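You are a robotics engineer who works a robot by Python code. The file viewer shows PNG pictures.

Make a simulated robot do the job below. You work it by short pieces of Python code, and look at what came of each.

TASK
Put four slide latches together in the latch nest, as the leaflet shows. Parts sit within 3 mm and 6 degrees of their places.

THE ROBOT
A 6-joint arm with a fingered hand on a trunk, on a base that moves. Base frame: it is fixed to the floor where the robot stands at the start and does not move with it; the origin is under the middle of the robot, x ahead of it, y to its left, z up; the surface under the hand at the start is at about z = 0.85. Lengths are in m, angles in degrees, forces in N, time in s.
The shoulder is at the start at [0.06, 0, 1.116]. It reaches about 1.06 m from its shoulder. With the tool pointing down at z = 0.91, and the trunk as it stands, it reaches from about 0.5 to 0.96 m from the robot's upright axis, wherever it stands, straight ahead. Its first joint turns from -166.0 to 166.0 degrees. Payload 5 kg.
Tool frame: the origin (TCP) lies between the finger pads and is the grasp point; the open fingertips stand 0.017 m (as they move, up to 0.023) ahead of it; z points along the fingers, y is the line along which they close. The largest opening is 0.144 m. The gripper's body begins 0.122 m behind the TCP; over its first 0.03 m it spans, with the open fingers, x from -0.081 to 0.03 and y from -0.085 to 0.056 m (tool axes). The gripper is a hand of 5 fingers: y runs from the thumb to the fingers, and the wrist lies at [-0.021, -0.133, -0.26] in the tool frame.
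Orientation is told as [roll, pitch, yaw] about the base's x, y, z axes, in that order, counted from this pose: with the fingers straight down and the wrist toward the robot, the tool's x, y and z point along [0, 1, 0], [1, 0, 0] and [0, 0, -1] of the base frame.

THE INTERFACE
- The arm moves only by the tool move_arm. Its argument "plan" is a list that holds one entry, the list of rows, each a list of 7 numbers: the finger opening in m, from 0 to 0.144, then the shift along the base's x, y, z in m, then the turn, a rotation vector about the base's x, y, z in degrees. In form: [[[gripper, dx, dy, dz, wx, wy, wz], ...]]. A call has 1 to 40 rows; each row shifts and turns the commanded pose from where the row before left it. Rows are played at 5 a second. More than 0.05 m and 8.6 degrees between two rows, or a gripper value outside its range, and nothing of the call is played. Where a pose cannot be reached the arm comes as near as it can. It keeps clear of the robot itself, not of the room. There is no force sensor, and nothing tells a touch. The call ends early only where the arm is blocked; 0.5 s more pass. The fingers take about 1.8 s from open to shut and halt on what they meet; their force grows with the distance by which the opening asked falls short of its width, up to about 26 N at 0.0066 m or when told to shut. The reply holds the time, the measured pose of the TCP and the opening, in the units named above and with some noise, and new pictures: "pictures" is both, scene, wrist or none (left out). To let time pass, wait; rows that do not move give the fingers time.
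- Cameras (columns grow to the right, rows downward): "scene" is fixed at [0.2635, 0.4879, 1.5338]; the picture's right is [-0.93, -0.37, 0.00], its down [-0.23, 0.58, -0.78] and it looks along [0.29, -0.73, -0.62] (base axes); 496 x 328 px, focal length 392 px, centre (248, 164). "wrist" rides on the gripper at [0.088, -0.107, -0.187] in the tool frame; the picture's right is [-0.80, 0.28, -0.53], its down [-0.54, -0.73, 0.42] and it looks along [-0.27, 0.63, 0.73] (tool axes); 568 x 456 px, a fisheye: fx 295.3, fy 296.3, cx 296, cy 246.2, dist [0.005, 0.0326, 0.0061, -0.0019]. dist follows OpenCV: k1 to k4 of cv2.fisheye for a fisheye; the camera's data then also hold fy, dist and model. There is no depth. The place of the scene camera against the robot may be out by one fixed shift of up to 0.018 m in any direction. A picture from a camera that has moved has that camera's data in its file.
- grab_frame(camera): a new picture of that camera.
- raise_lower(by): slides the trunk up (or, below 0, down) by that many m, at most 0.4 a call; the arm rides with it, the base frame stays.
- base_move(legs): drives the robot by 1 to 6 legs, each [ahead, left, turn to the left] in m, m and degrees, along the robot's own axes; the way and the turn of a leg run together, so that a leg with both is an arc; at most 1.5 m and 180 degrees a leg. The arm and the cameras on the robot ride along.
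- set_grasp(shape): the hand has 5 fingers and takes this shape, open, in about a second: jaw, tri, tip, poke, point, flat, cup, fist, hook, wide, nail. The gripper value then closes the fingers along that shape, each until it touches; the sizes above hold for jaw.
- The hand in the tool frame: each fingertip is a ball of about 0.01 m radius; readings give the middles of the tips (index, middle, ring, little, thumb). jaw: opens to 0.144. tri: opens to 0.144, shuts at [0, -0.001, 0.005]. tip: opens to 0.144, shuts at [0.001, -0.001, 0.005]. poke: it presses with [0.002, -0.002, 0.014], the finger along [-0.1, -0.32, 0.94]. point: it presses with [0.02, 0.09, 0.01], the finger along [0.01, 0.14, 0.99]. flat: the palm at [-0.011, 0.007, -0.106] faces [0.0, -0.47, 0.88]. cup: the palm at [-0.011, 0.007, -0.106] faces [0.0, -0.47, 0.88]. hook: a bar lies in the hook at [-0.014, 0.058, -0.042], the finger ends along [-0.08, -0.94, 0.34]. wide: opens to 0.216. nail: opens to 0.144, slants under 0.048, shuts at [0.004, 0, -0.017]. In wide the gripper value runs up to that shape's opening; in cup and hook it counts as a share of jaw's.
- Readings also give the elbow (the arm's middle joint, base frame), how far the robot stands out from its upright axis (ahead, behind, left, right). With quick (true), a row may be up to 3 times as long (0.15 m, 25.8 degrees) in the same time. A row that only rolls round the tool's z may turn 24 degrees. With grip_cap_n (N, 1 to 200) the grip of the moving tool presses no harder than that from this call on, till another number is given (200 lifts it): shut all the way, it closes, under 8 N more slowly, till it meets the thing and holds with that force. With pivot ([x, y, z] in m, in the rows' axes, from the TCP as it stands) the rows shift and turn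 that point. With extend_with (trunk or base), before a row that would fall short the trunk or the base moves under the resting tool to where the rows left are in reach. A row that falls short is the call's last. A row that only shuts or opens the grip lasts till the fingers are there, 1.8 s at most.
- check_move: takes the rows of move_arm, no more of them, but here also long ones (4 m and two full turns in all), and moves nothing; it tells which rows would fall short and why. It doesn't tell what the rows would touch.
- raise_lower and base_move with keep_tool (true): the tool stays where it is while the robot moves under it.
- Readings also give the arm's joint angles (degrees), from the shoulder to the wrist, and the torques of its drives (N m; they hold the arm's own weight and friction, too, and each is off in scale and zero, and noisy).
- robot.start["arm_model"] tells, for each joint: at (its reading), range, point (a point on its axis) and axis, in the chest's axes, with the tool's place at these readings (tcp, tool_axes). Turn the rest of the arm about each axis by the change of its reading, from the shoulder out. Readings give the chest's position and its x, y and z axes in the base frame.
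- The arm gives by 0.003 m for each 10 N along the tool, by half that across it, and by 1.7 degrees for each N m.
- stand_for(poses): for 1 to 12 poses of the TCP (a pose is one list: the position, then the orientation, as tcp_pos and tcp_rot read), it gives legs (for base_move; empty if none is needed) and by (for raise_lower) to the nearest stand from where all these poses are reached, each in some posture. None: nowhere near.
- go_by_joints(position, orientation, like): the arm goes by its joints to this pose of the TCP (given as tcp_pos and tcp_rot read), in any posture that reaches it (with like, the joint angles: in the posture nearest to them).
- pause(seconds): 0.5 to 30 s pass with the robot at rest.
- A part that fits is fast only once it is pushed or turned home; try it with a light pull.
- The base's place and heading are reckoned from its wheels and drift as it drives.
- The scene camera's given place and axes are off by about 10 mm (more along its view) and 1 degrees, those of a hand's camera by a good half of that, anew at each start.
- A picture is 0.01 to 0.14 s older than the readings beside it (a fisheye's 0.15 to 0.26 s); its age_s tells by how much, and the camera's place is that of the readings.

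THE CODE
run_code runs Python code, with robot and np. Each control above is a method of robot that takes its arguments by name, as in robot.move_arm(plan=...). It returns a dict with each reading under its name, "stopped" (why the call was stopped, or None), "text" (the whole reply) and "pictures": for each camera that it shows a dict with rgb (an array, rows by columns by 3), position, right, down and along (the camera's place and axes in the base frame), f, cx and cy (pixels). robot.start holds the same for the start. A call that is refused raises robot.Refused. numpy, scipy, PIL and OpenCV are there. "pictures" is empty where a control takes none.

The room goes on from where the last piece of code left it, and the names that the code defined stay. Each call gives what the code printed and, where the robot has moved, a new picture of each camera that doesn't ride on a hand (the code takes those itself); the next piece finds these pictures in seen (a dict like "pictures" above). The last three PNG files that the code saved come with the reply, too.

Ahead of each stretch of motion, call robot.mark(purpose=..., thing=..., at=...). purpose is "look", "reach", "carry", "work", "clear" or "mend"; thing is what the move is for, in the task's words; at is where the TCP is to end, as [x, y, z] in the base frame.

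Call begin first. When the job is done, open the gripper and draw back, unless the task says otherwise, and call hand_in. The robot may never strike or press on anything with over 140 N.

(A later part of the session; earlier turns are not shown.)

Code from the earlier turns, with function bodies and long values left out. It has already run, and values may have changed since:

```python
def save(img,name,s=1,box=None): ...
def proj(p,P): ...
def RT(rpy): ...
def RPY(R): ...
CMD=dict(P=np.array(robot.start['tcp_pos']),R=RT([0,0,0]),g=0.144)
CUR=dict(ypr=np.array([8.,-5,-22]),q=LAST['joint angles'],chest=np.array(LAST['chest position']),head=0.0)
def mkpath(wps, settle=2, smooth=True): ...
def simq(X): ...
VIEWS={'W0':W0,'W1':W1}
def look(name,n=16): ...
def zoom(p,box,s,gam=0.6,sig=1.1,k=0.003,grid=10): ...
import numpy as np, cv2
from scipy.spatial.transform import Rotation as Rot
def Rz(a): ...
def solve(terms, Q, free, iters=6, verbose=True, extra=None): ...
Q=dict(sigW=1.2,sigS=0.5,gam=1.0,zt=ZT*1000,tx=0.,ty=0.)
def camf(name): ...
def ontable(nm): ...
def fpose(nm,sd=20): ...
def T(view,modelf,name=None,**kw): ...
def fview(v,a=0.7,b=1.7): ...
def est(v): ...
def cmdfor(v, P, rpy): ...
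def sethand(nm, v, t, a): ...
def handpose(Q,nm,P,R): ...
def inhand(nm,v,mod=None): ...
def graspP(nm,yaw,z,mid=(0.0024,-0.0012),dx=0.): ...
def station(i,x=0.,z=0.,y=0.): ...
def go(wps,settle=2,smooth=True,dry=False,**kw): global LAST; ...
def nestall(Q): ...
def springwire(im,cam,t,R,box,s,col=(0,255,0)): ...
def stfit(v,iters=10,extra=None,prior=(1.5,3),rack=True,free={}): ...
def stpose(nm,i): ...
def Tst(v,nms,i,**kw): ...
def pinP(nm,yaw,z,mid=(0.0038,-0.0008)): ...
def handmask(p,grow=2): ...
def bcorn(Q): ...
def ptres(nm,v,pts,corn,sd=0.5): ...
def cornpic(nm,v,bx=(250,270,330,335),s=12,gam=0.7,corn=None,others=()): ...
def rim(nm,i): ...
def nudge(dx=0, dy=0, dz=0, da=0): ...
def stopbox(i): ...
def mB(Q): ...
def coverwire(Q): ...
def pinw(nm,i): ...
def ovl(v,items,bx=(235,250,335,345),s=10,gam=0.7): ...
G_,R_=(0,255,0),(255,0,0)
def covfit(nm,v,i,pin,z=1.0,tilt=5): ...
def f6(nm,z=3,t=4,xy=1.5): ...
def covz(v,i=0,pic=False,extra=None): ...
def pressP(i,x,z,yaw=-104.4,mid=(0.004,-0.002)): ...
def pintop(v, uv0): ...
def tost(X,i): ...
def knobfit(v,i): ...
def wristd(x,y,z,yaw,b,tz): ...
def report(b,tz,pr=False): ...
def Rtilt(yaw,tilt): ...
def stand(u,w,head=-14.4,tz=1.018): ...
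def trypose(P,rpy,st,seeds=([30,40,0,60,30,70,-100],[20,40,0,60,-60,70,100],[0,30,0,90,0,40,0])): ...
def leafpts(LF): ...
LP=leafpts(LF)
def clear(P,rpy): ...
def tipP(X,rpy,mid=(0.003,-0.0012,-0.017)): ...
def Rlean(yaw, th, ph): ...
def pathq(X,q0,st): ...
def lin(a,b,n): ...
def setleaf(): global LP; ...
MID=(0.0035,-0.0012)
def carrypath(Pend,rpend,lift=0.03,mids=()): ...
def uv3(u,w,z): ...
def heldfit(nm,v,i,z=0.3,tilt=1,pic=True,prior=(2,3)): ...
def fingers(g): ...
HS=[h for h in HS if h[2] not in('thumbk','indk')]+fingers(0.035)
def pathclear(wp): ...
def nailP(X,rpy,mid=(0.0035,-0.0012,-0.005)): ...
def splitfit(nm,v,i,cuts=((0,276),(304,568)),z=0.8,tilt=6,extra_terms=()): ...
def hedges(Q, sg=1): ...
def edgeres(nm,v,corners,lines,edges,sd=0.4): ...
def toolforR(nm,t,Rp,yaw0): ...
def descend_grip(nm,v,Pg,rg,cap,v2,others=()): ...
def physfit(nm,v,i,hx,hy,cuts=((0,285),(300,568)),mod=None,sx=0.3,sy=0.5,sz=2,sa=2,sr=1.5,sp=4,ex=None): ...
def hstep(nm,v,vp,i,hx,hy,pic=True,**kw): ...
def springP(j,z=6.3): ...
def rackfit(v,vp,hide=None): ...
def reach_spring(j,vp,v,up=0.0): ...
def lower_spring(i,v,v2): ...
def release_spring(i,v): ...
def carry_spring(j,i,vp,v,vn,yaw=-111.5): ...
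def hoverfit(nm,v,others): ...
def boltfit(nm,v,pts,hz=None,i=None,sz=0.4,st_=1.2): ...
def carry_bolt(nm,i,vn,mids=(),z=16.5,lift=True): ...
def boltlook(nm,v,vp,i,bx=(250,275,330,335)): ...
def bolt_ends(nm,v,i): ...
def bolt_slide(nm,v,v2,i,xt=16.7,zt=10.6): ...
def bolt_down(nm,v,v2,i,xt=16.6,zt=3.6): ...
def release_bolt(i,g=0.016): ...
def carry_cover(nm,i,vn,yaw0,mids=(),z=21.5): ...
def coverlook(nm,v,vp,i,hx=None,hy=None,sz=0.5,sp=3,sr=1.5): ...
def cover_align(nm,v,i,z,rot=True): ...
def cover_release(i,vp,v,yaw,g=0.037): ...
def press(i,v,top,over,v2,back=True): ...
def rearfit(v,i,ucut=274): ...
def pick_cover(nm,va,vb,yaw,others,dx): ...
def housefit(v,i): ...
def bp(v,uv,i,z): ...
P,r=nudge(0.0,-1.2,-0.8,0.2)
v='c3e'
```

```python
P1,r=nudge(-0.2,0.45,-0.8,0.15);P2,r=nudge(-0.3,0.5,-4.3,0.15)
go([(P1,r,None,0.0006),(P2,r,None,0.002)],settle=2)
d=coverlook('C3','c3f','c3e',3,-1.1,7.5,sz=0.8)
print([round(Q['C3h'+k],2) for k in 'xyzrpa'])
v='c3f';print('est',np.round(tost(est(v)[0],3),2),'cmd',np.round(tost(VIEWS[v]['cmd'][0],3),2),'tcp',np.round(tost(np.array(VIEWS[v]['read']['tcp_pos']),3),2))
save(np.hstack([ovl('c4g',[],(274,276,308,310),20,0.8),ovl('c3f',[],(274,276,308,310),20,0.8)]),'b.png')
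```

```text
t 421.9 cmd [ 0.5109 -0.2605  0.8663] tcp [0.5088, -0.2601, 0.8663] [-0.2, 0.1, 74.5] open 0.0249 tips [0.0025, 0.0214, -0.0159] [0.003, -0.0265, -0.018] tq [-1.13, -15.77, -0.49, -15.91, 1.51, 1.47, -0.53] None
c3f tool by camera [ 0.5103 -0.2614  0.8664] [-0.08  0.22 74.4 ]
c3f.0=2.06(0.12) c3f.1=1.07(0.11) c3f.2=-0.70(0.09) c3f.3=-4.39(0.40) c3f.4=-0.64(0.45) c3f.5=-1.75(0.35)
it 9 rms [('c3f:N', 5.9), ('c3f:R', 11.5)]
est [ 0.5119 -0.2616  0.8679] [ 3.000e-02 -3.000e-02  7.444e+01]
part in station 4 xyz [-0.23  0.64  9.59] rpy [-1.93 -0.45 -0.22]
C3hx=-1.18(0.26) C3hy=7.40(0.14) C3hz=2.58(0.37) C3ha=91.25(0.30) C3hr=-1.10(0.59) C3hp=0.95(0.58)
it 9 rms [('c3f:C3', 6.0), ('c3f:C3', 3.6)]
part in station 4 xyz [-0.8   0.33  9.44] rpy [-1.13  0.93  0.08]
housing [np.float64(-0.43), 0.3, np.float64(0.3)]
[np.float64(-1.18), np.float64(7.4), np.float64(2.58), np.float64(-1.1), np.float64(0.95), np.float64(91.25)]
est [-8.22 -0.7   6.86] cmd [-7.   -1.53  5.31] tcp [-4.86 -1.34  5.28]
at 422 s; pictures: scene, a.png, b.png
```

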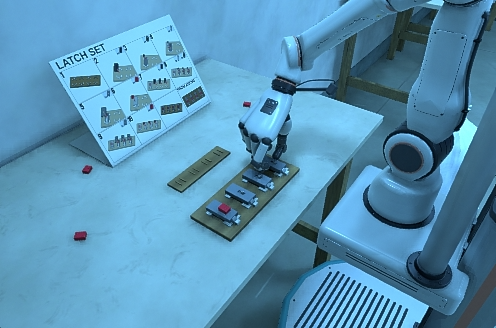

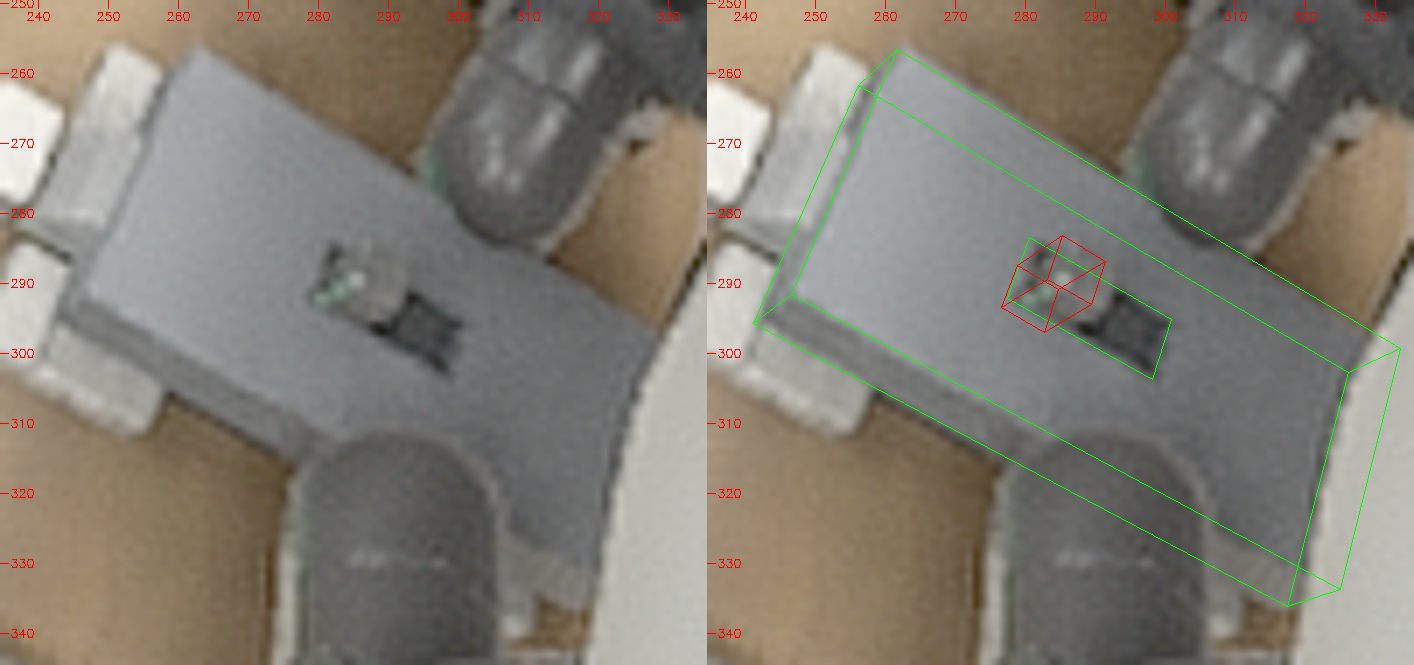

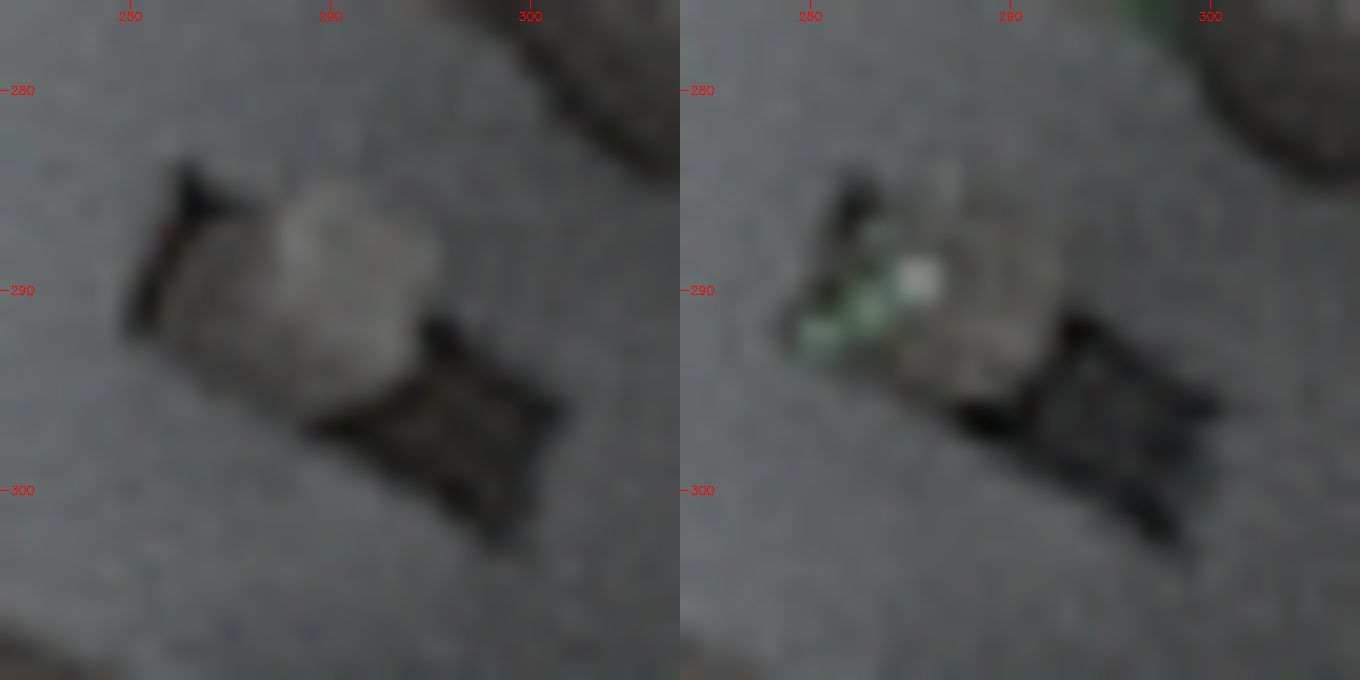

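```python
cover_release(3,'c3f','c3g',75.0,g=0.035)
```

```text
t 423.3 tcp [0.5096, -0.2603, 0.8659] [-0.2, 0.0, 74.5] open 0.0346 tips [0.0027, 0.0272, -0.0159] [0.0028, -0.0297, -0.0177] tq [-1.98, -14.44, -1.08, -15.9, 2.18, 2.34, -0.56]
t 424.9 cmd [ 0.5143 -0.2603  0.8791] tcp [0.5133, -0.2609, 0.8779] [-0.1, 0.2, 74.9] open 0.0361 tips [0.0025, 0.0284, -0.0156] [0.0028, -0.0291, -0.0175] tq [-1.12, -14.89, -0.12, -15.47, 2.07, 1.95, -0.57] None
t 426.8 tcp [0.5132, -0.261, 0.8778] [-0.1, 0.2, 74.9] open 0.0 tips [0.0048, 0.0082, -0.0151] [0.0026, -0.0095, -0.0179] tq [-1.68, -15.44, -0.71, -15.48, 2.0, 2.01, -0.49]
c3g tool by camera [ 0.5139 -0.2598  0.8799] [-0.1   0.25 75.12]
c3g.0=0.49(0.13) c3g.1=3.03(0.10) c3g.2=-0.20(0.09) c3g.3=-4.15(0.33) c3g.4=-3.23(0.45) c3g.5=-4.27(0.27)
it 10 rms [('c3g:N', 5.9), ('c3g:R', 4.0)]
est [ 0.5155 -0.2615  0.8795] [-1.000e-02 -1.000e-01  7.499e+01]
Cs4x=-0.99(0.12) Cs4y=0.35(0.10) Cs4z=8.38(0.33) Cs4a=0.51(0.24) Cs4r=-0.24(0.26) Cs4p=0.51(0.56)
it 6 rms [('c3g:st', 5.4)]
tool [-11.7  -1.7  18.5] cmd [-10.2  -2.5  18.1]
at 427 s; pictures: scene, a.png
```

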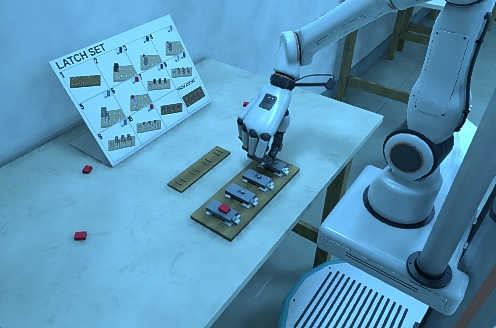

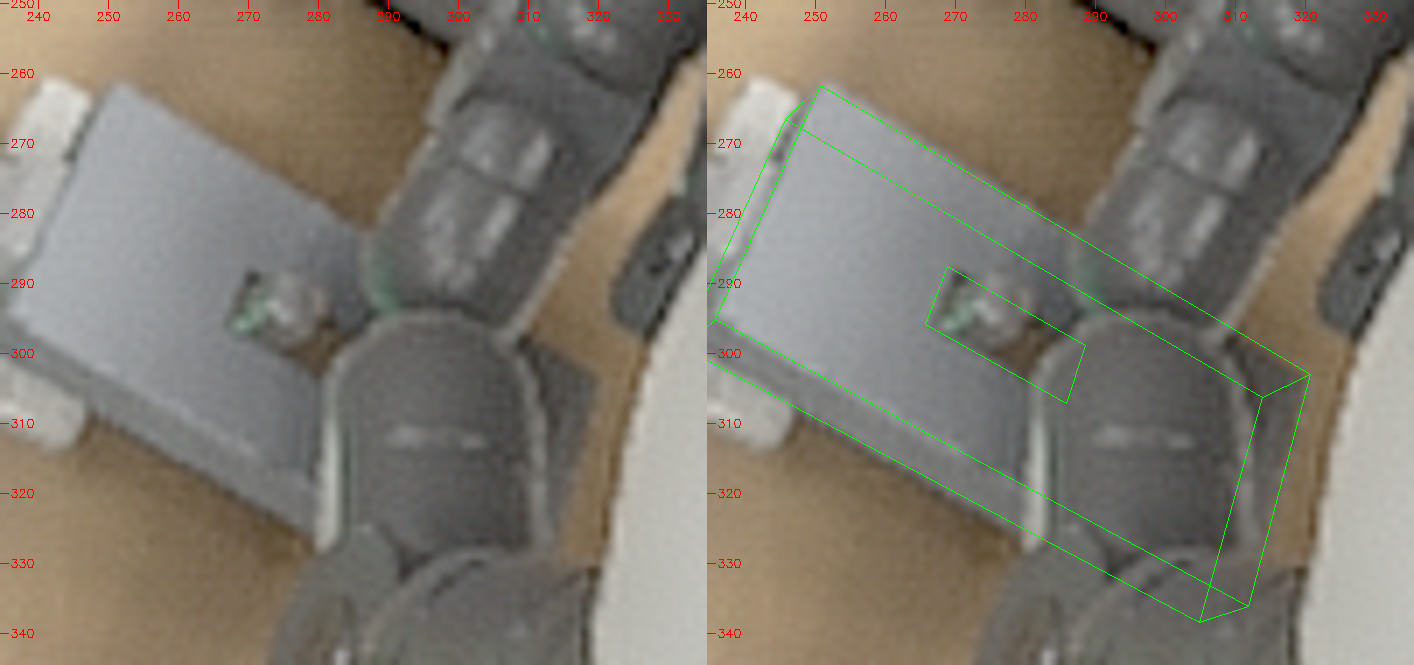

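```python
P0,r0=press(3,'c3g',18.4,18.5,'c3h')
t=covz('c3h',3)
save(np.hstack([ovl('c3g',[],(210,230,340,350),5,0.6),ovl('c3h',[],(210,230,340,350),5,0.6)]),'a.png')
```

```text
t 429.2 cmd [ 0.5143 -0.2603  0.856 ] tcp [0.5158, -0.2594, 0.871] [0.1, -0.6, 74.9] open 0.0008 tips [0.0074, 0.0052, -0.0178] [0.004, -0.0088, -0.0213] tq [-1.2, -3.88, -1.22, -3.6, -2.46, -2.31, -1.21] None
dtq [ 0.5 11.6 -0.5 11.9 -4.5 -4.3 -0.7]
c3h tool by camera [ 0.516  -0.2599  0.8732] [ 0.12 -0.7  74.92]
c3h.0=0.34(0.11) c3h.1=2.66(0.09) c3h.2=0.36(0.08) c3h.3=-5.91(0.33) c3h.4=-2.65(0.40) c3h.5=-2.87(0.26)
it 10 rms [('c3h:N', 5.8), ('c3h:R', 4.3)]
est [ 0.5174 -0.2606  0.8726] [ 0.21 -1.1  74.92]
tool [-13.3  -3.   11.6] held back by 16.1 mm
Cs4x=-0.48(0.10) Cs4y=0.30(0.09) Cs4z=9.18(0.28) Cs4a=0.45(0.21) Cs4r=0.03(0.25) Cs4p=0.86(0.49)
it 7 rms [('c3h:st', 5.6)]
at 430 s; pictures: scene, a.png
```

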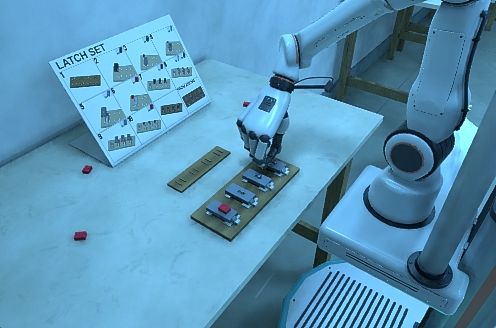

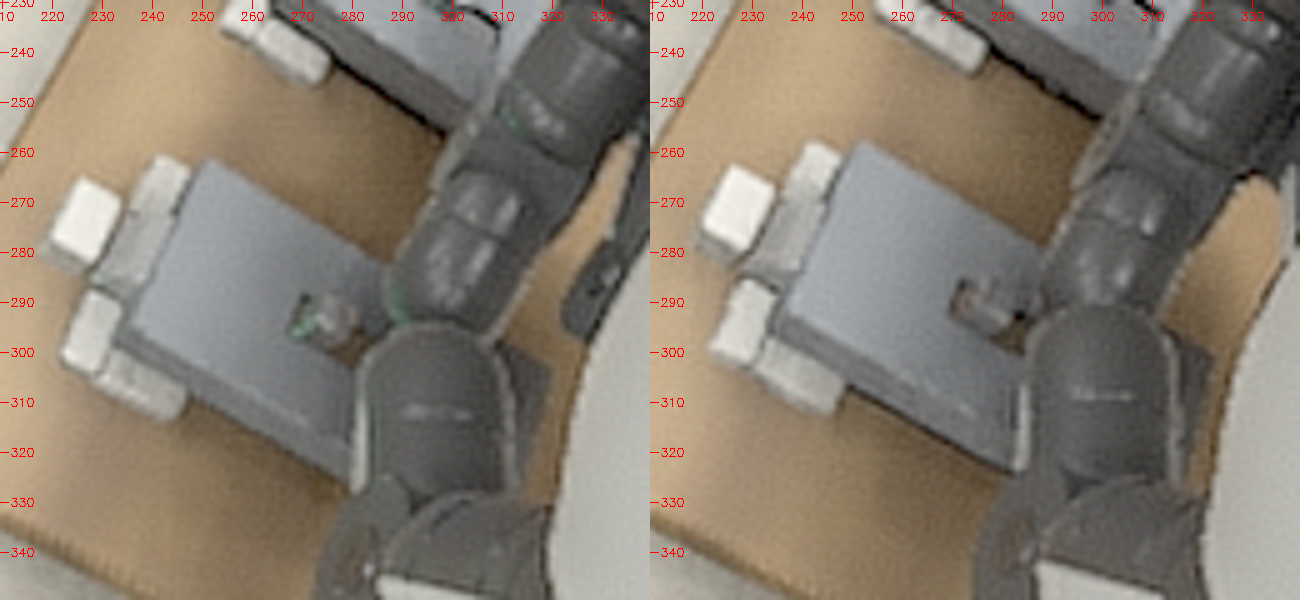

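```python
print({k:round(Q[k],2) for k in Q if k.startswith('k') and not k[1].isdigit()}); print([v for v in VIEWS if v.startswith('k')])
for v in VIEWS:
    if v.startswith('k') and v+'.0' in Q:
        P=est(v)[0];print(v,np.round(tost(P,0),1),np.round(tost(VIEWS[v]['cmd'][0],0),1),VIEWS[v]['read']['opening'],VIEWS[v]['read']['joint torques'])
print([(n,[round(Q.get(n+'h'+k,0),2) for k in 'xyzrpa']) for n in('K2',)])
yaw=Q['K1a']+90
Pg=graspP('K1',yaw,0.8455,MID)
Ph,rh=cmdfor('c3a',Pg+[0,0,0.024],[0,0,yaw]);print(Ph,rh)
wp=[(P0+[0,0,0.004],r0,None,0.012),(P0+[0,0,0.03],r0,None,0.02),(Ph+[-0.02,0.03,0.04],rh,0.030,0.04),(Ph,rh,0.030,0.015)]
go(wp,dry=True);pathclear(wp)
print(HS)
```

```text
{'kL': np.float64(23.05), 'kW': np.float64(16.9), 'kH': np.float64(10.05)}
['k2a', 'k2b', 'k2c', 'k2d', 'k2e', 'k2f', 'k2g', 'k2h', 'k2i', 'k2j', 'k2k']
k2a [ 20.3 473.3  14.4] [ 17.4 473.2  11. ] 0.0313 [-1.21, -27.06, 0.37, -19.76, -0.05, -1.46, -0.44]
k2b [ 17.5 471.8 -14.4] [ 15.  473.2 -18.5] 0.0304 [-1.44, -26.11, -0.88, -17.33, 0.06, -1.13, -0.49]
k2c [ 16.3 461.6  24. ] [ 14.5 462.7  23. ] 0.0116 [-0.92, -26.14, -0.5, -19.97, -0.03, -1.38, -0.53]
k2d [10.9  1.2 27.9] [ 9.7  3.  24.9] 0.0115 [-1.29, -25.83, -0.75, -16.23, -1.71, 0.77, -0.49]
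k2e [10.6  3.5 22.6] [ 9.5  4.1 20.3] 0.0115 [-1.06, -25.12, -0.42, -15.97, -1.71, 0.85, -0.55]
k2f [11.3  2.9 19. ] [ 9.6  3.  17.3] 0.0116 [-1.28, -25.03, -0.38, -16.42, -1.73, 0.85, -0.46]
k2g [10.9  2.6 15.6] [ 9.2  2.6 11.3] 0.0127 [-1.27, -23.51, -0.99, -14.32, -1.08, 0.7, -0.46]
k2h [10.7  1.9 29.6] [ 9.2  2.6 28.3] 0.0247 [-0.77, -24.94, -0.46, -16.43, -1.63, 0.78, -0.53]
k2i [11.6  2.8 31.8] [10.4  2.9 30.4] 0.0256 [-0.97, -25.49, -0.46, -15.87, -1.79, 0.86, -0.5]
k2j [11.6  2.2 20.3] [ 9.7  1.9 19.2] 0.0125 [-0.75, -25.52, -0.86, -16.74, -1.82, 0.95, -0.51]
k2k [11.   1.7 61.7] [10.1  1.9 59.9] 0.0341 [-1.1, -25.04, -0.76, -16.33, -1.9, 0.64, -0.5]
[('K2', [np.float64(-2.04), np.float64(2.94), np.float64(3.69), np.float64(-0.46), np.float64(0.62), np.float64(-88.04)])]
[ 0.69043762 -0.54529271  0.87070623] [-9.55424436e-02  5.47745251e-01  9.67374801e+01]
rows 21 err 0.0098 max step [3. 6. 0. 9. 5. 6. 5.] min [   6.   -6.    0.   65.  -12.   70. -172.] max [  21.   45.    0.  136.   25.  115. -140.] end [  21.   45.    0.   65.  -12.  115. -172.]
leaflet [((77, 'littlek'), 19), ((80, 'littlek'), 18), ((88, 'littlek'), 17)] last ((77, 'littlek'), 19)
[((0.088, -0.107, -0.187), 0.03, 'cam'), ((0.05, -0.105, -0.2), 0.018, 'bracket'), ((-0.021, -0.133, -0.26), 0.056, 'wrist'), ((-0.021, -0.1, -0.215), 0.042, 'flange'), ((0.005, -0.062, -0.08), 0.025, 'thenar'), ((0.005, -0.062, -0.13), 0.03, 'thenar2'), ((-0.066, 0.025, -0.072), 0.012, 'littlek'), ((-0.04, 0.035, -0.058), 0.012, 'ringk'), ((-0.015, 0.04, -0.052), 0.012, 'midk'), ((np.float64(0.0035), np.float64(0.0285), np.float64(-0.0162)), np.float64(0.01), 'idx0'), ((np.float64(0.0038), np.float64(0.033100000000000004), np.float64(-0.01856)), np.float64(0.0101), 'idx0'), ((np.float64(0.0041), np.float64(0.037700000000000004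), np.float64(-0.02092)), np.float64(0.0102), 'idx0'), ((np.float64(0.0044), np.float64(0.042300000000000004), np.float64(-0.023280000000000002)), np.float64(0.0103), 'idx0'), ((np.float64(0.0047), np.float64(0.046900000000000004), np.float64(-0.025640000000000003)), np.float64(0.010400000000000001), 'idx0'), ((np.float64(0.005), np.float64(0.051500000000000004), np.float64(-0.028)), np.float64(0.0105), 'idx0'), ((np.float64(0.005), np.float64(0.051500000000000004), np.float64(-0.028)), np.float64(0.0105), 'idx1'), ((np.float64(0.0056), np.float64(0.05485), np.float64(-0.0328)), np.float64(0.0106), 'idx1'), ((np.float64(0.006200000000000001), np.float64(0.0582), np.float64(-0.0376)), np.float64(0.0107), 'idx1'), ((np.float64(0.0068000000000000005), np.float64(0.06155000000000001), np.float64(-0.0424)), np.float64(0.0108), 'idx1'), ((np.float64(0.0074), np.float64(0.06490000000000001), np.float64(-0.0472)), np.float64(0.0109), 'idx1'), ((np.float64(0.008), np.float64(0.06825), np.float64(-0.052)), np.float64(0.011), 'idx1'), ((np.float64(0.008), np.float64(0.06825), np.float64(-0.052)), np.float64(0.011), 'idx2'), ((np.float64(0.0088), np.float64(0.067), np.float64(-0.0606)), np.float64(0.011399999999999999), 'idx2'), ((np.float64(0.009600000000000001), np.float64(0.06575), np.float64(-0.0692)), np.float64(0.0118), 'idx2'), ((np.float64(0.0104), np.float64(0.0645), np.float64(-0.07780000000000001)), np.float64(0.012199999999999999), 'idx2'), ((np.float64(0.0112), np.float64(0.06325), np.float64(-0.0864)), np.float64(0.0126), 'idx2'), ((np.float64(0.012), np.float64(0.062), np.float64(-0.095)), np.float64(0.013), 'idx2'), ((np.float64(0.003), np.float64(-0.0293), np.float64(-0.0181)), np.float64(0.0105), 'thb0'), ((np.float64(0.003), np.float64(-0.03574), np.float64(-0.020280000000000003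)), np.float64(0.0108), 'thb0'), ((np.float64(0.003), np.float64(-0.04218), np.float64(-0.02246)), np.float64(0.0111), 'thb0'), ((np.float64(0.003), np.float64(-0.048620000000000003), np.float64(-0.024640000000000002)), np.float64(0.0114), 'thb0'), ((np.float64(0.003), np.float64(-0.05506), np.float64(-0.026820000000000004)), np.float64(0.0117), 'thb0'), ((np.float64(0.003), np.float64(-0.0615), np.float64(-0.029)), np.float64(0.012), 'thb0'), ((np.float64(0.003), np.float64(-0.0615), np.float64(-0.029)), np.float64(0.012), 'thb1'), ((np.float64(0.0032), np.float64(-0.061649999999999996), np.float64(-0.0352)), np.float64(0.0124), 'thb1'), ((np.float64(0.0034000000000000002), np.float64(-0.0618), np.float64(-0.0414)), np.float64(0.0128), 'thb1'), ((np.float64(0.0036), np.float64(-0.06195), np.float64(-0.0476)), np.float64(0.0132), 'thb1'), ((np.float64(0.0038), np.float64(-0.0621), np.float64(-0.0538)), np.float64(0.013600000000000001), 'thb1'), ((np.float64(0.004), np.float64(-0.06225), np.float64(-0.06)), np.float64(0.014), 'thb1'), ((np.float64(0.004), np.float64(-0.06225), np.float64(-0.06)), np.float64(0.014), 'thb2'), ((np.float64(0.0042), np.float64(-0.0622), np.float64(-0.065)), np.float64(0.0156), 'thb2'), ((np.float64(0.0044), np.float64(-0.06215), np.float64(-0.07)), np.float64(0.0172), 'thb2'), ((np.float64(0.0046), np.float64(-0.0621), np.float64(-0.07500000000000001)), np.float64(0.0188), 'thb2'), ((np.float64(0.0048000000000000004), np.float64(-0.06205), np.float64(-0.08)), np.float64(0.0204), 'thb2'), ((np.float64(0.005), np.float64(-0.062), np.float64(-0.085)), np.float64(0.022), 'thb2')]
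at 430 s; pictures: none, as the robot has not moved
```

```python
def pincrop(v,i,r=14,s=12):
    p=camf(v)(Q);uv=proj(p,station(i,7.2,26.5));u,w=np.round(uv).astype(int)
    if not(r<u<568-r and r<w<456-r): return np.zeros((2*r*s,2*r*s,3),np.uint8)
    im=ovl(v,[],(u-r,w-r,u+r,w+r),s,0.7);im=np.ascontiguousarray(im);cv2.putText(im,v+' p%d'%(i+1),(60,im.shape[0]-8),0,0.6,(255,255,0),1);return im
L=[('c2g',2),('c2i',2),('c4h',2),('c4i',2),('c3c',2),('c3g',2),('c3h',2),('c2i',1),('c4h',1),('c4i',1),('c3g',1),('c3h',1),('c2i',3),('c3g',3),('c3h',3),('c4i',3)]
ims=[pincrop(v,i) for v,i in L]
save(np.vstack([np.hstack(ims[k:k+4]) for k in range(0,16,4)]),'a.png')
```

```text
at 430 s; pictures: a.png
```

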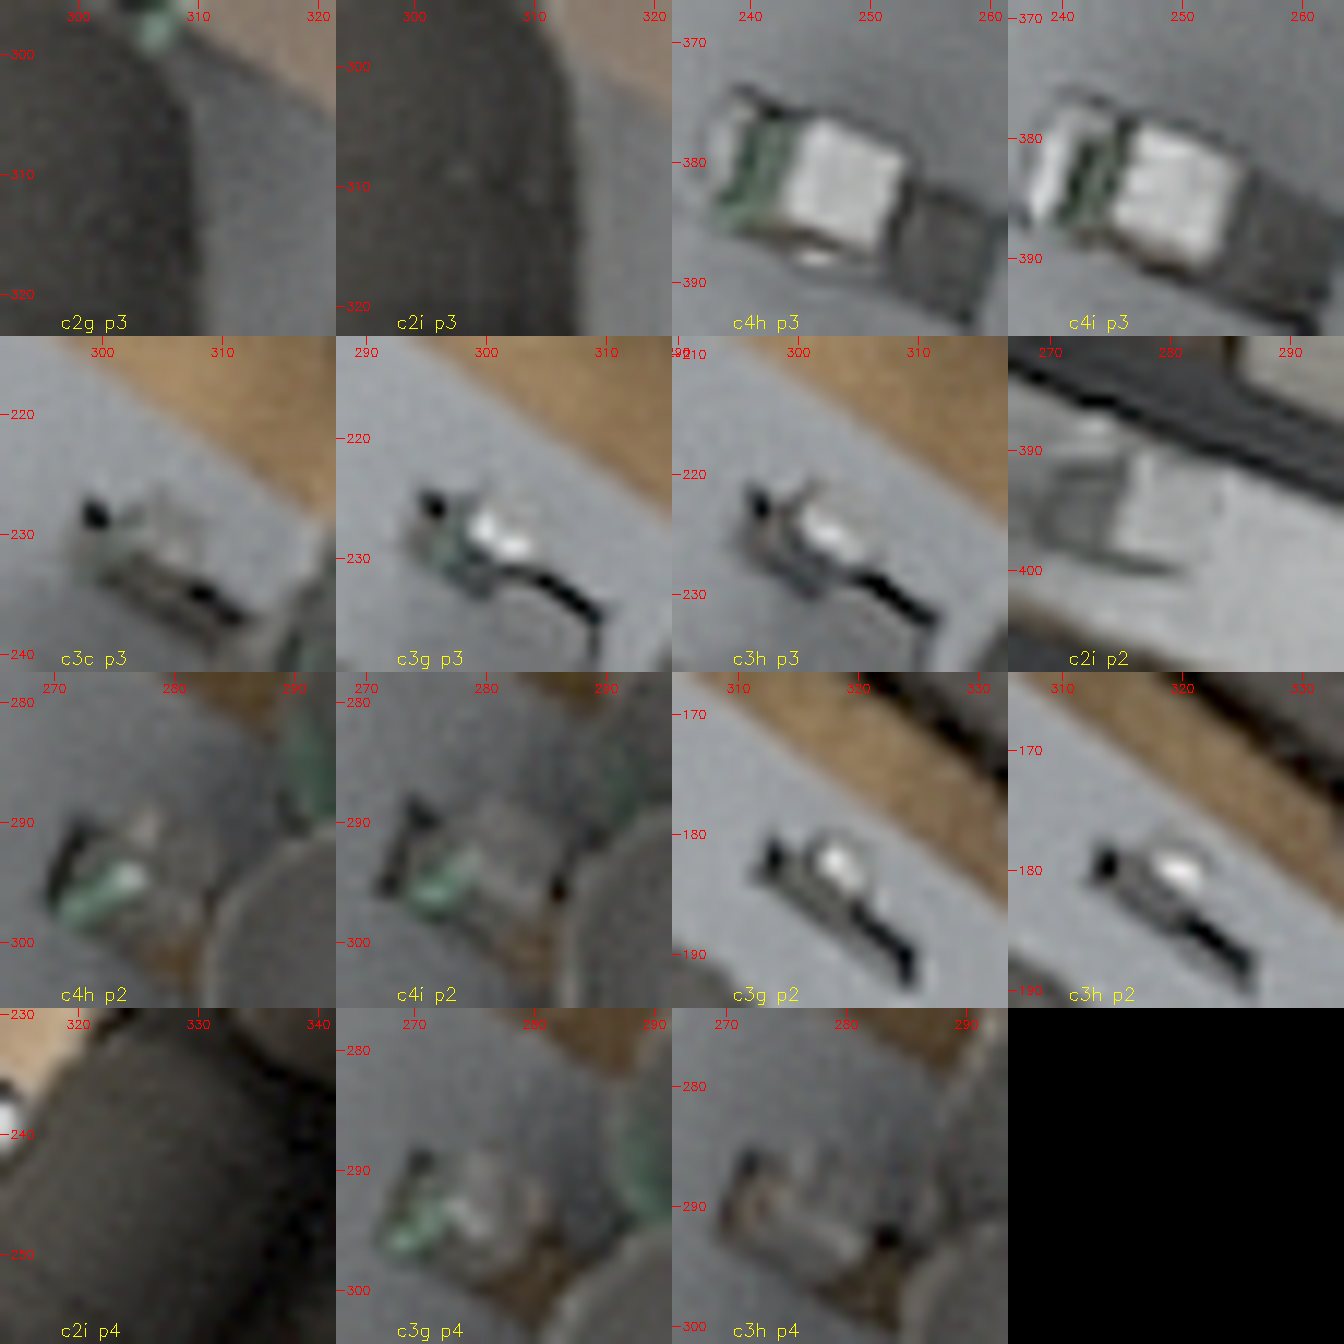

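```python
obs={2:[('c4h',(247.7,381.7)),('c4i',(249.3,384.3)),('c3c',(305.3,229.3)),('c3g',(301.3,227.3)),('c3h',(302.7,224.3))],
1:[('c2i',(279.8,394.7)),('c4h',(279,294)),('c4i',(282.3,292.5)),('c3g',(318.7,182.3)),('c3h',(319.7,179.8))],3:[('c3g',(276.7,292.7)),('c3h',(279.3,290))]}
for i,o in obs.items():
    for v,uv in o: print(i+1,v,[np.round(bp(v,uv,i,z),1).tolist() for z in(25.5,26.5,27.5)])
```

```text
3 c4h [[6.6, 0.3], [6.9, 0.5], [7.3, 0.7]]
3 c4i [[7.0, 0.5], [7.4, 0.8], [7.7, 1.0]]
3 c3c [[7.2, 0.5], [7.6, 1.5], [8.0, 2.4]]
3 c3g [[7.2, 0.7], [7.6, 1.7], [8.0, 2.7]]
3 c3h [[7.3, 1.1], [7.7, 2.2], [8.1, 3.2]]
2 c2i [[6.5, -0.0], [6.0, -0.2], [5.5, -0.5]]
2 c4h [[7.1, 1.1], [7.5, 1.7], [7.9, 2.2]]
2 c4i [[6.4, -0.4], [6.8, 0.2], [7.2, 0.8]]
2 c3g [[6.6, 1.6], [6.9, 2.9], [7.3, 4.3]]
2 c3h [[6.3, 1.9], [6.7, 3.3], [7.1, 4.7]]
4 c3g [[7.5, 1.1], [7.8, 1.7], [8.2, 2.3]]
4 c3h [[7.2, 1.0], [7.5, 1.6], [7.9, 2.2]]
at 430 s; pictures: none, as the robot has not moved
```

```python
PIN={1:(6.55,-0.15),2:(6.85,0.2),3:(6.95,0.45)}
yaw=Q['K3a']+90
Pg=graspP('K3',yaw,0.8455,MID)
Ph=Pg+[0,0,0.023];rh=np.array([0,0,yaw]);print(Ph,rh)
wp=[(P0+[0,0,0.004],r0,None,0.012),(P0+[0,0,0.04],r0,None,0.02),(np.array([0.66,-0.05,0.935]),np.array([0,0,100.]),0.030,0.04),(Ph+[-0.02,-0.015,0.04],rh,0.030,0.04),(Ph,rh,0.030,0.015)]
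go(wp,dry=True);pathclear(wp);print(clear(Pg,rh))
st=dict(chest=CUR['chest'],head=CUR['head'])
for roll in (0,-10,-15,-20,-25,-30):
    rp=[roll,0,Q['K4a']+90];X=np.array([Q['K4x'],Q['K4y'],850.5])*1e-3;P=nailP(X,rp)
    print(roll,np.round(P,4),clear(P,rp),trypose(P,rp,st,seeds=(CUR['q'],)))
print(LP.min(0),LP.max(0))
```

```text
[0.82576332 0.11326587 0.8685    ] [  0.           0.         117.56772849]
rows 28 err 0.0126 max step [ 5.  8.  0. 14.  4.  7.  2.] min [ -35.   -8.    0.   12.   -4.   70. -143.] max [   6.   75.    0.  136.   25.  120. -130.] end [ -35.   75.    0.   12.   -1.  115. -132.]
leaflet [((144, 'wrist'), 24), ((145, 'wrist'), 23), ((148, 'wrist'), 22)] last ((144, 'wrist'), 24)
([(135, 'wrist'), (162, 'flange')], [(2, 'idx0'), (3, 'thb0'), (4, 'idx0')])
0 [ 0.9609 -0.0824  0.8455] ([(-8, 'littlek'), (12, 'ringk')], [(2, 'idx0'), (3, 'thb0'), (4, 'idx0')]) [(np.float64(0.0), [-26, 47, 67, -7, 34, -11])]
-10 [ 0.961  -0.0832  0.8462] ([(-3, 'littlek'), (18, 'thb0')], [(2, 'idx0'), (3, 'thb0'), (4, 'idx0')]) []
-15 [ 0.9611 -0.0835  0.8466] ([(3, 'littlek'), (20, 'thb0')], [(1, 'idx0'), (3, 'idx0'), (3, 'thb0')]) []
-20 [ 0.9612 -0.0839  0.847 ] ([(9, 'littlek'), (22, 'thb0')], [(1, 'idx0'), (2, 'thb0'), (3, 'idx0')]) []
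-25 [ 0.9613 -0.0841  0.8474] ([(17, 'littlek'), (23, 'thb0')], [(1, 'idx0'), (2, 'thb0'), (3, 'idx0')]) []
-30 [ 0.9613 -0.0844  0.8479] ([(24, 'littlek'), (25, 'thb0')], [(0, 'idx0'), (2, 'idx0'), (2, 'thb0')]) []
[ 0.806 -0.563  0.85 ] [ 1.09  -0.115  1.114]
at 430 s; pictures: none, as the robot has not moved
```

```python
roll=-24
rk=np.array([roll,0,Q['K4a']+90]);X=np.array([Q['K4x'],Q['K4y'],852.0])*1e-3;Pg=nailP(X,rk)
Ph=Pg+[0,0,0.024]
wp=[(P0+[0,0,0.004],r0,None,0.012),(P0+[0,0,0.04],r0,None,0.02),(np.array([0.72,-0.12,0.935]),np.array([-12,0,38.]),0.030,0.04),(Ph+[-0.05,0.015,0.045],rk,0.030,0.04),(Ph+[-0.005,0.005,0.02],rk,0.030,0.025),(Ph,rk,0.030,0.012)]
go(wp,dry=True);pathclear(wp);print(clear(Pg,rk))
rows,Xs=mkpath(wp,0);Qj,e=simq(Xs);print(np.round(Qj[::2]).astype(int))
# way back
sv=(CMD['P'].copy(),CMD['R'].copy(),CUR['ypr'].copy(),list(CUR['q']))
CMD['P']=Pg.copy();CMD['R']=RT(rk);CUR['ypr']=rk.copy();CUR['q']=list(Qj[-1])
for yw in(-104.4,75.6):
    rs=np.array([roll,0,yw]);Ps=nailP(station(1,6.6,35),rs)
    wb=[(Pg+[0,0,0.03],rk,None,0.012),(Pg+[-0.07,0.025,0.06],rk,None,0.04),(Ps+[0.02,0,0.03],rs,None,0.04),(Ps,rs,None,0.012)]
    go(wb,dry=True);pathclear(wb)
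CMD['P'],CMD['R'],CUR['ypr'],CUR['q']=sv
```

```text
rows 30 err 0.0 max step [ 5.  7.  0. 10. 14.  9. 14.] min [ -37.   -9.    0.   64.  -53.   23. -143.] max [  6.  47.   0. 136.  33.  77.  15.] end [-35.  47.   0.  64. -52.  45.  13.]
leaflet [((15, 'littlek'), 24), ((16, 'littlek'), 23), ((17, 'littlek'), 22)] last ((15, 'littlek'), 24)
([(15, 'littlek'), (23, 'thb0')], [(2, 'idx0'), (4, 'idx0'), (4, 'thb0')])
[[   6   -2    0  136   25   70 -143]
 [   6   -3    0  136   24   71 -142]
 [   6   -5    0  134   21   74 -141]
 [   5   -8    0  132   20   77 -137]
 [  -3   -8    0  131   28   63 -121]
 [ -12   -6    0  128   33   46 -101]
 [ -22   -1    0  122   24   30  -71]
 [ -30    9    0  112   -7   23  -27]
 [ -35   21    0   97  -39   31    7]
 [ -37   35    0   77  -52   45   15]
 [ -36   42    0   68  -52   47   13]
 [ -35   46    0   64  -52   46   12]
 [ -35   47    0   64  -52   45   13]]
rows 29 err 0.0 max step [2. 4. 0. 5. 4. 8. 6.] min [-47.  22.   0.  65. -72.  43.  14.] max [-35.  48.   0. 101. -52. 128.  86.] end [-43.  22.   0. 101. -54. 122.  86.]
leaflet [((15, 'littlek'), 0), ((15, 'littlek'), 1), ((15, 'littlek'), 2)] last ((236, 'cam'), 27)
rows 30 err 0.0112 max step [ 3.  7.  0. 10. 11.  8. 14.] min [ -39.  -22.    0.   65.  -55.   13. -127.] max [-23.  48.   0. 147.  46.  46.  20.] end [ -23.  -20.    0.  147.   45.   36. -127.]
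leaflet [((15, 'littlek'), 0), ((15, 'littlek'), 1), ((15, 'littlek'), 2)] last ((336, 'littlek'), 21)
at 430 s; pictures: none, as the robot has not moved
```

```python
robot.mark(purpose='reach',thing='knob for latch 2',at=[float(x) for x in Pg])
go(wp,settle=2)
look('k4a',12);camf('k4a')
save(VIEWS['k4a']['avg'].astype(np.uint8),'b.png')
save(ovl('k4a',[(ontable('K4'),G_)],(235,255,335,345),7),'a.png')
```

```text
t 436.3 cmd [ 0.9612 -0.0841  0.8729] tcp [0.9601, -0.0836, 0.8721] [-24.0, -0.4, 12.4] open 0.0306 tips [0.003, 0.0243, -0.0163] [0.003, -0.026, -0.0174] tq [-1.0, -39.17, -0.47, -21.26, -1.13, -1.04, -0.47] None
k4a tool by camera [ 0.9619 -0.085   0.8736] [-23.97  -0.46  12.52]
at 436 s; pictures: scene, b.png, a.png
```

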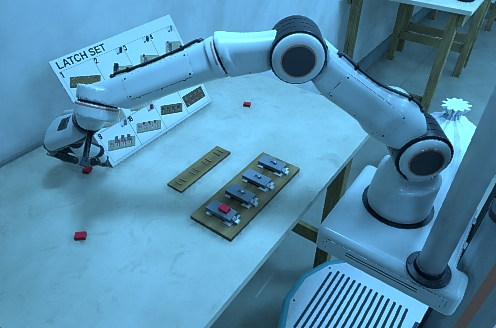

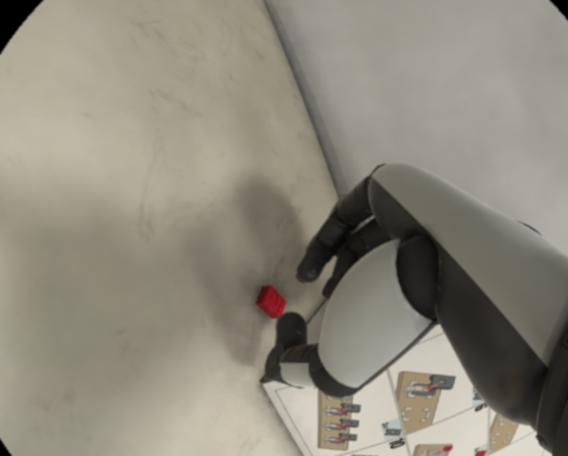

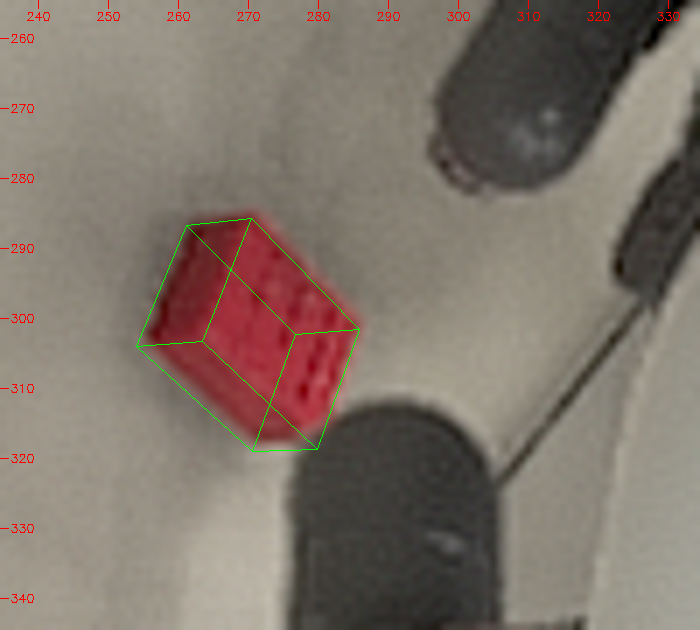

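```python
v='k4a';p=camf(v)(Q)
im=np.ascontiguousarray(zoom(VIEWS[v],(230,260,430,456),5,0.7,1.0,0.001))
G=LP.reshape(40,60,3)
for e in (G[0],G[-1],G[:,0],G[:,-1]):
    for X in e:
        u=(proj(p,X)-[230,260]+0.5)*5
        if np.all(np.abs(u)<3000):cv2.circle(im,(int(u[0]),int(u[1])),2,(0,255,0),-1)
save(im,'b.png');print(G[0,0],G[0,-1],G[-1,0],G[-1,-1])
t=T(v,ontable('K4'),'K4',margin=4);solve([t],Q,fview(v,2,2.5),iters=12);print(np.round(est(v)[0],4),np.round(RPY(est(v)[1]),2))
solve([t],Q,fpose('K4',3),iters=10)
save(ovl('k4a',[(ontable('K4'),G_)],(245,275,295,325),14),'a.png')
```

```text
Traceback (most recent call last):
  File "code221", line 3, in <module>
    G=LP.reshape(40,60,3)
ValueError: cannot reshape array of size 21600 into shape (40,60,3)
at 436 s; pictures: none, as the robot has not moved
```

```python
im=np.ascontiguousarray(zoom(VIEWS[v],(230,260,430,456),5,0.7,1.0,0.001))
GG=LP.reshape(3,40,60,3)
for k,G in enumerate(GG):
  print(np.round([G[0,0],G[0,-1],G[-1,0],G[-1,-1]],3).tolist())
  for e in (G[0],G[-1],G[:,0],G[:,-1]):
    for X in e:
        u=(proj(p,X)-[230,260]+0.5)*5
        if np.all(np.abs(u)<3000):cv2.circle(im,(int(u[0]),int(u[1])),2,[(0,255,0),(255,0,0),(0,0,255)][k],-1)
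save(im,'b.png')
t=T(v,ontable('K4'),'K4',margin=4);solve([t],Q,fview(v,2,2.5),iters=12);print(np.round(est(v)[0],4),np.round(RPY(est(v)[1]),2))
solve([t],Q,fpose('K4',3),iters=10)
save(ovl('k4a',[(ontable('K4'),G_)],(245,275,295,325),14),'a.png')
```

```text
[[0.904, -0.115, 0.854], [0.806, -0.52, 0.858], [1.05, -0.152, 1.112], [0.951, -0.555, 1.114]]
[[0.806, -0.52, 0.858], [0.992, -0.563, 0.854], [0.929, -0.55, 1.076], [0.929, -0.55, 1.076]]
[[0.904, -0.115, 0.854], [1.09, -0.158, 0.85], [1.028, -0.146, 1.073], [1.028, -0.146, 1.073]]
k4a.0=0.06(0.49) k4a.1=0.75(0.48) k4a.2=-0.08(0.79) k4a.3=0.34(1.80) k4a.4=0.90(1.95) k4a.5=-1.58(1.93)
it 12 rms [('k4a:K4', 2.8)]
[ 0.9613 -0.0856  0.8734] [-23.88  -0.46  12.46]
K4x=958.91(0.12) K4y=-79.25(0.11) K4a=-76.88(0.56)
it 3 rms [('k4a:K4', 2.8)]
at 436 s; pictures: b.png, a.png
```

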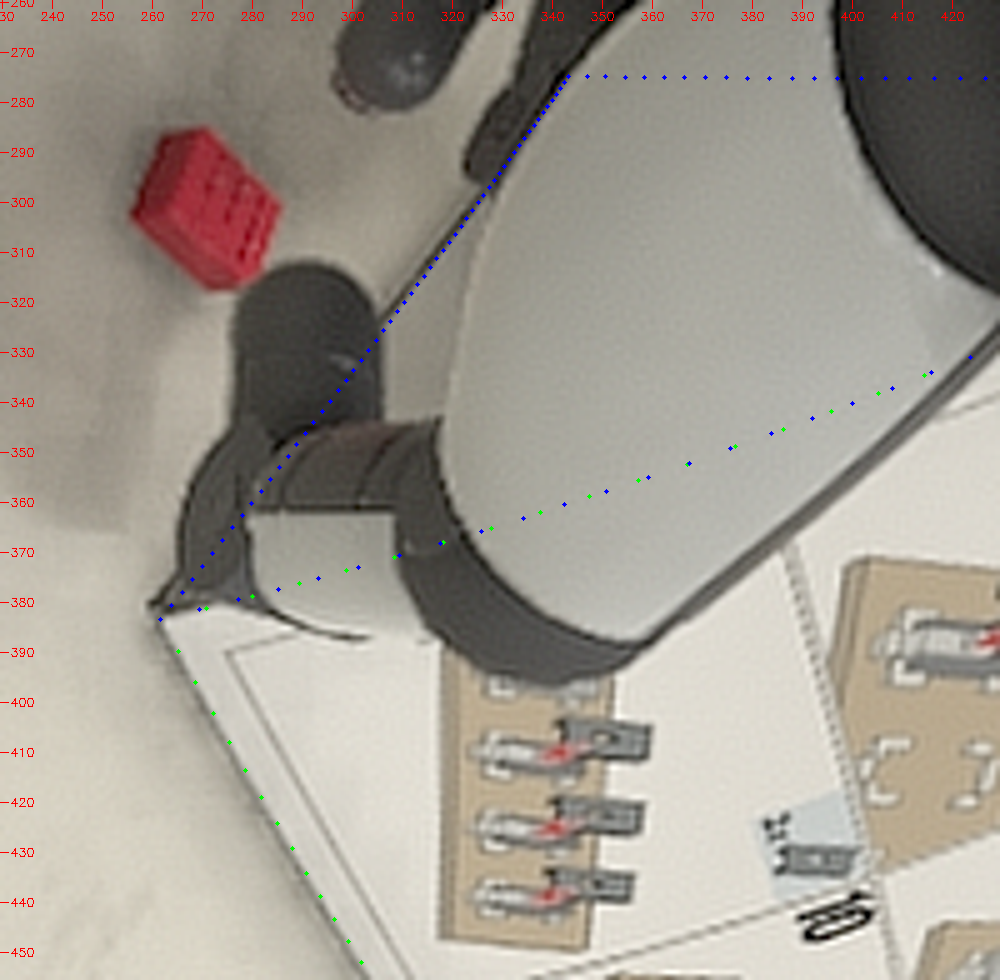

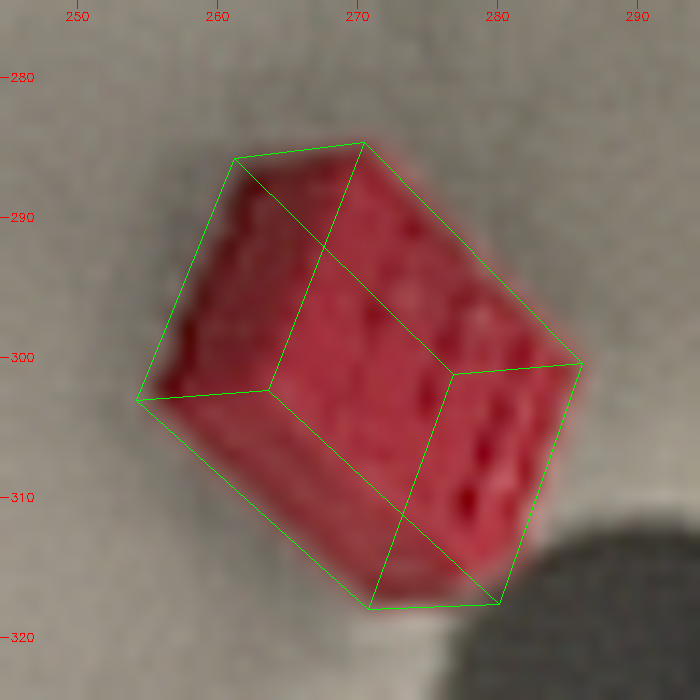

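```python
rk=np.array([roll,0,Q['K4a']+90]);X=np.array([Q['K4x'],Q['K4y'],852.5])*1e-3-Rz(rk[2])@[0,0.001,0];Pg=nailP(X,rk)
print(clear(Pg,rk))
descend_grip('K4','k4a',Pg,rk,10,'k4b')
sethand('K4','k4b',[Q['K4x'],Q['K4y'],850],Q['K4a']);print([round(Q['K4h'+k],2) for k in 'xyzrpa'])
save(np.hstack([ovl('k4b',[],(265,265,325,325),11),ovl('k4b',[(inhand('K4','k4b'),G_)],(265,265,325,325),11)]),'a.png')
```

```text
([(14, 'littlek'), (22, 'thb0')], [(3, 'idx0'), (4, 'thb0'), (5, 'idx0')])
t 437.8 cmd [ 0.9614 -0.0836  0.8488] tcp [0.96, -0.0829, 0.8489] [-23.9, -0.4, 12.4] open 0.0306 tips [0.003, 0.0243, -0.0163] [0.003, -0.026, -0.0174] tq [-1.57, -40.02, -0.22, -20.87, -1.18, -0.99, -0.44] None
t 439.7 tcp [0.9598, -0.0833, 0.8484] [-23.9, -0.4, 12.4] open 0.013 tips [0.0043, 0.0151, -0.0155] [0.003, -0.0191, -0.0178] tq [-0.14, -38.52, 0.07, -19.69, -1.15, -0.84, -0.41]
k4b tool by camera [ 0.9615 -0.0855  0.8494] [-23.92  -0.33  12.46]
est [ 0.9608 -0.0861  0.8491] [-23.83  -0.34  12.4 ] wanted [ 0.9615 -0.085   0.8494]
[-0.42, 6.1, 3.68, -0.02, 23.83, -89.22]
at 440 s; pictures: scene, a.png
```

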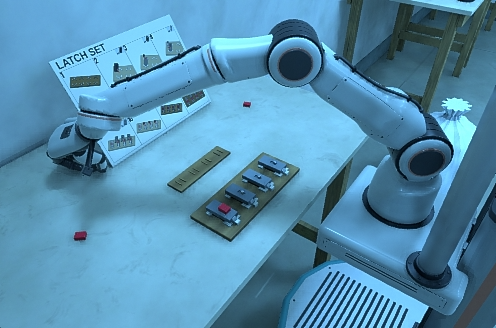

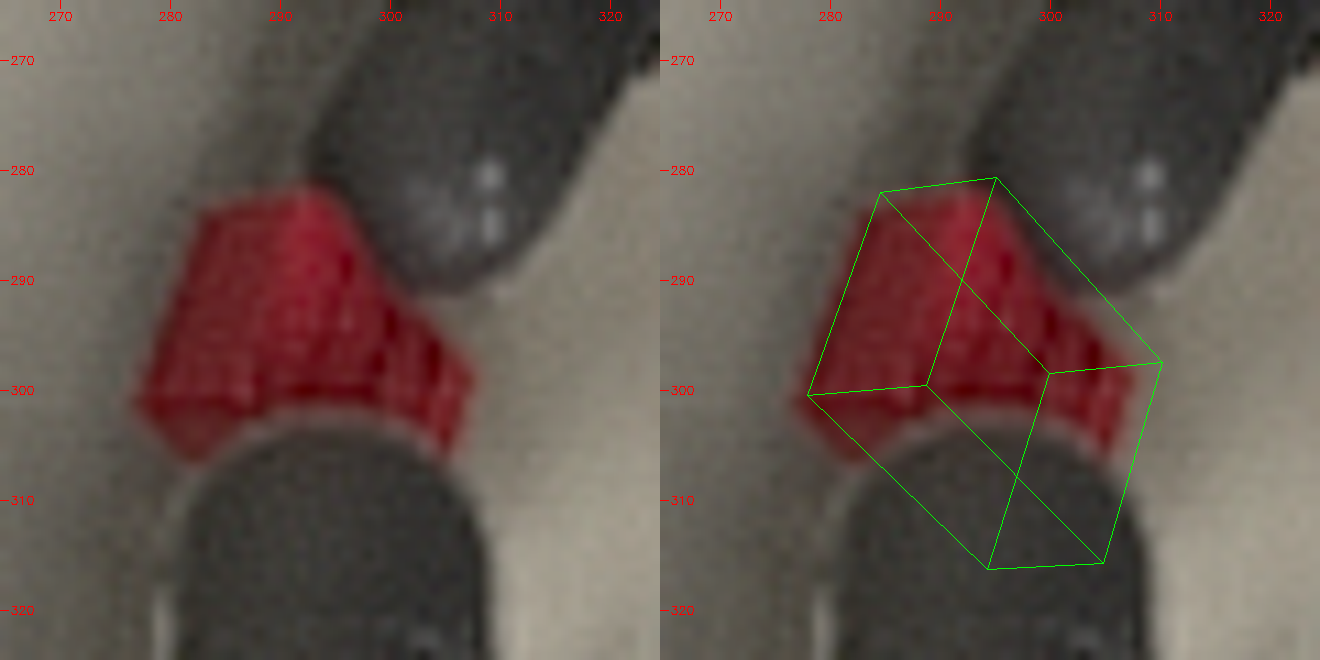

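```python
for v in('k2c','k2d','k2f','k2j','k4b'):print(v,VIEWS[v]['read']['fingertips'][0],VIEWS[v]['read']['fingertips'][4])
def knobhand(nm,v,hx=-1.7,sx=0.3,sz=2,tilt=1.0,sa=3):
    t=T(v,inhand(nm,v),nm,margin=4)
    solve([t],Q,{nm+'hx':(.3,hx,sx),nm+'hy':(.3,None,5),nm+'hz':(.3,None,sz),nm+'ha':(.7,None,sa),nm+'hr':(1.5,None,tilt),nm+'hp':(1.5,None,tilt)},iters=15);return t
t=knobhand('K4','k4b')
save(np.hstack([ovl('k4b',[(inhand('K4','k4b'),G_)],(265,265,325,325),11),ovl('k2f',[(inhand('K2','k2f'),G_)],(265,265,325,325),11)]),'a.png');save(t.pic(8),'b.png')
tt,RR=handpose(Q,'K4',*est('k4b'));print(np.round(tt*1e3,2),np.round(Rot.from_matrix(RR).as_euler('xyz',degrees=True),2))
```

```text
k2c [0.0042, 0.0154, -0.0153] [0.0022, -0.0198, -0.0179]
k2d [0.0042, 0.0154, -0.0153] [0.0022, -0.0198, -0.0179]
k2f [0.0042, 0.0154, -0.0153] [0.0022, -0.0198, -0.0179]
k2j [0.0045, 0.015, -0.0159] [0.0026, -0.0188, -0.0182]
k4b [0.0043, 0.0151, -0.0155] [0.003, -0.0191, -0.0178]
K4hx=-1.69(0.28) K4hy=7.24(0.32) K4hz=2.53(0.54) K4ha=-87.96(1.32) K4hr=-0.45(0.93) K4hp=24.24(0.84)
it 9 rms [('k4b:K4', 2.9)]
[957.56 -78.96 848.48] [ -0.94   0.41 -75.74]
at 440 s; pictures: a.png, b.png
```

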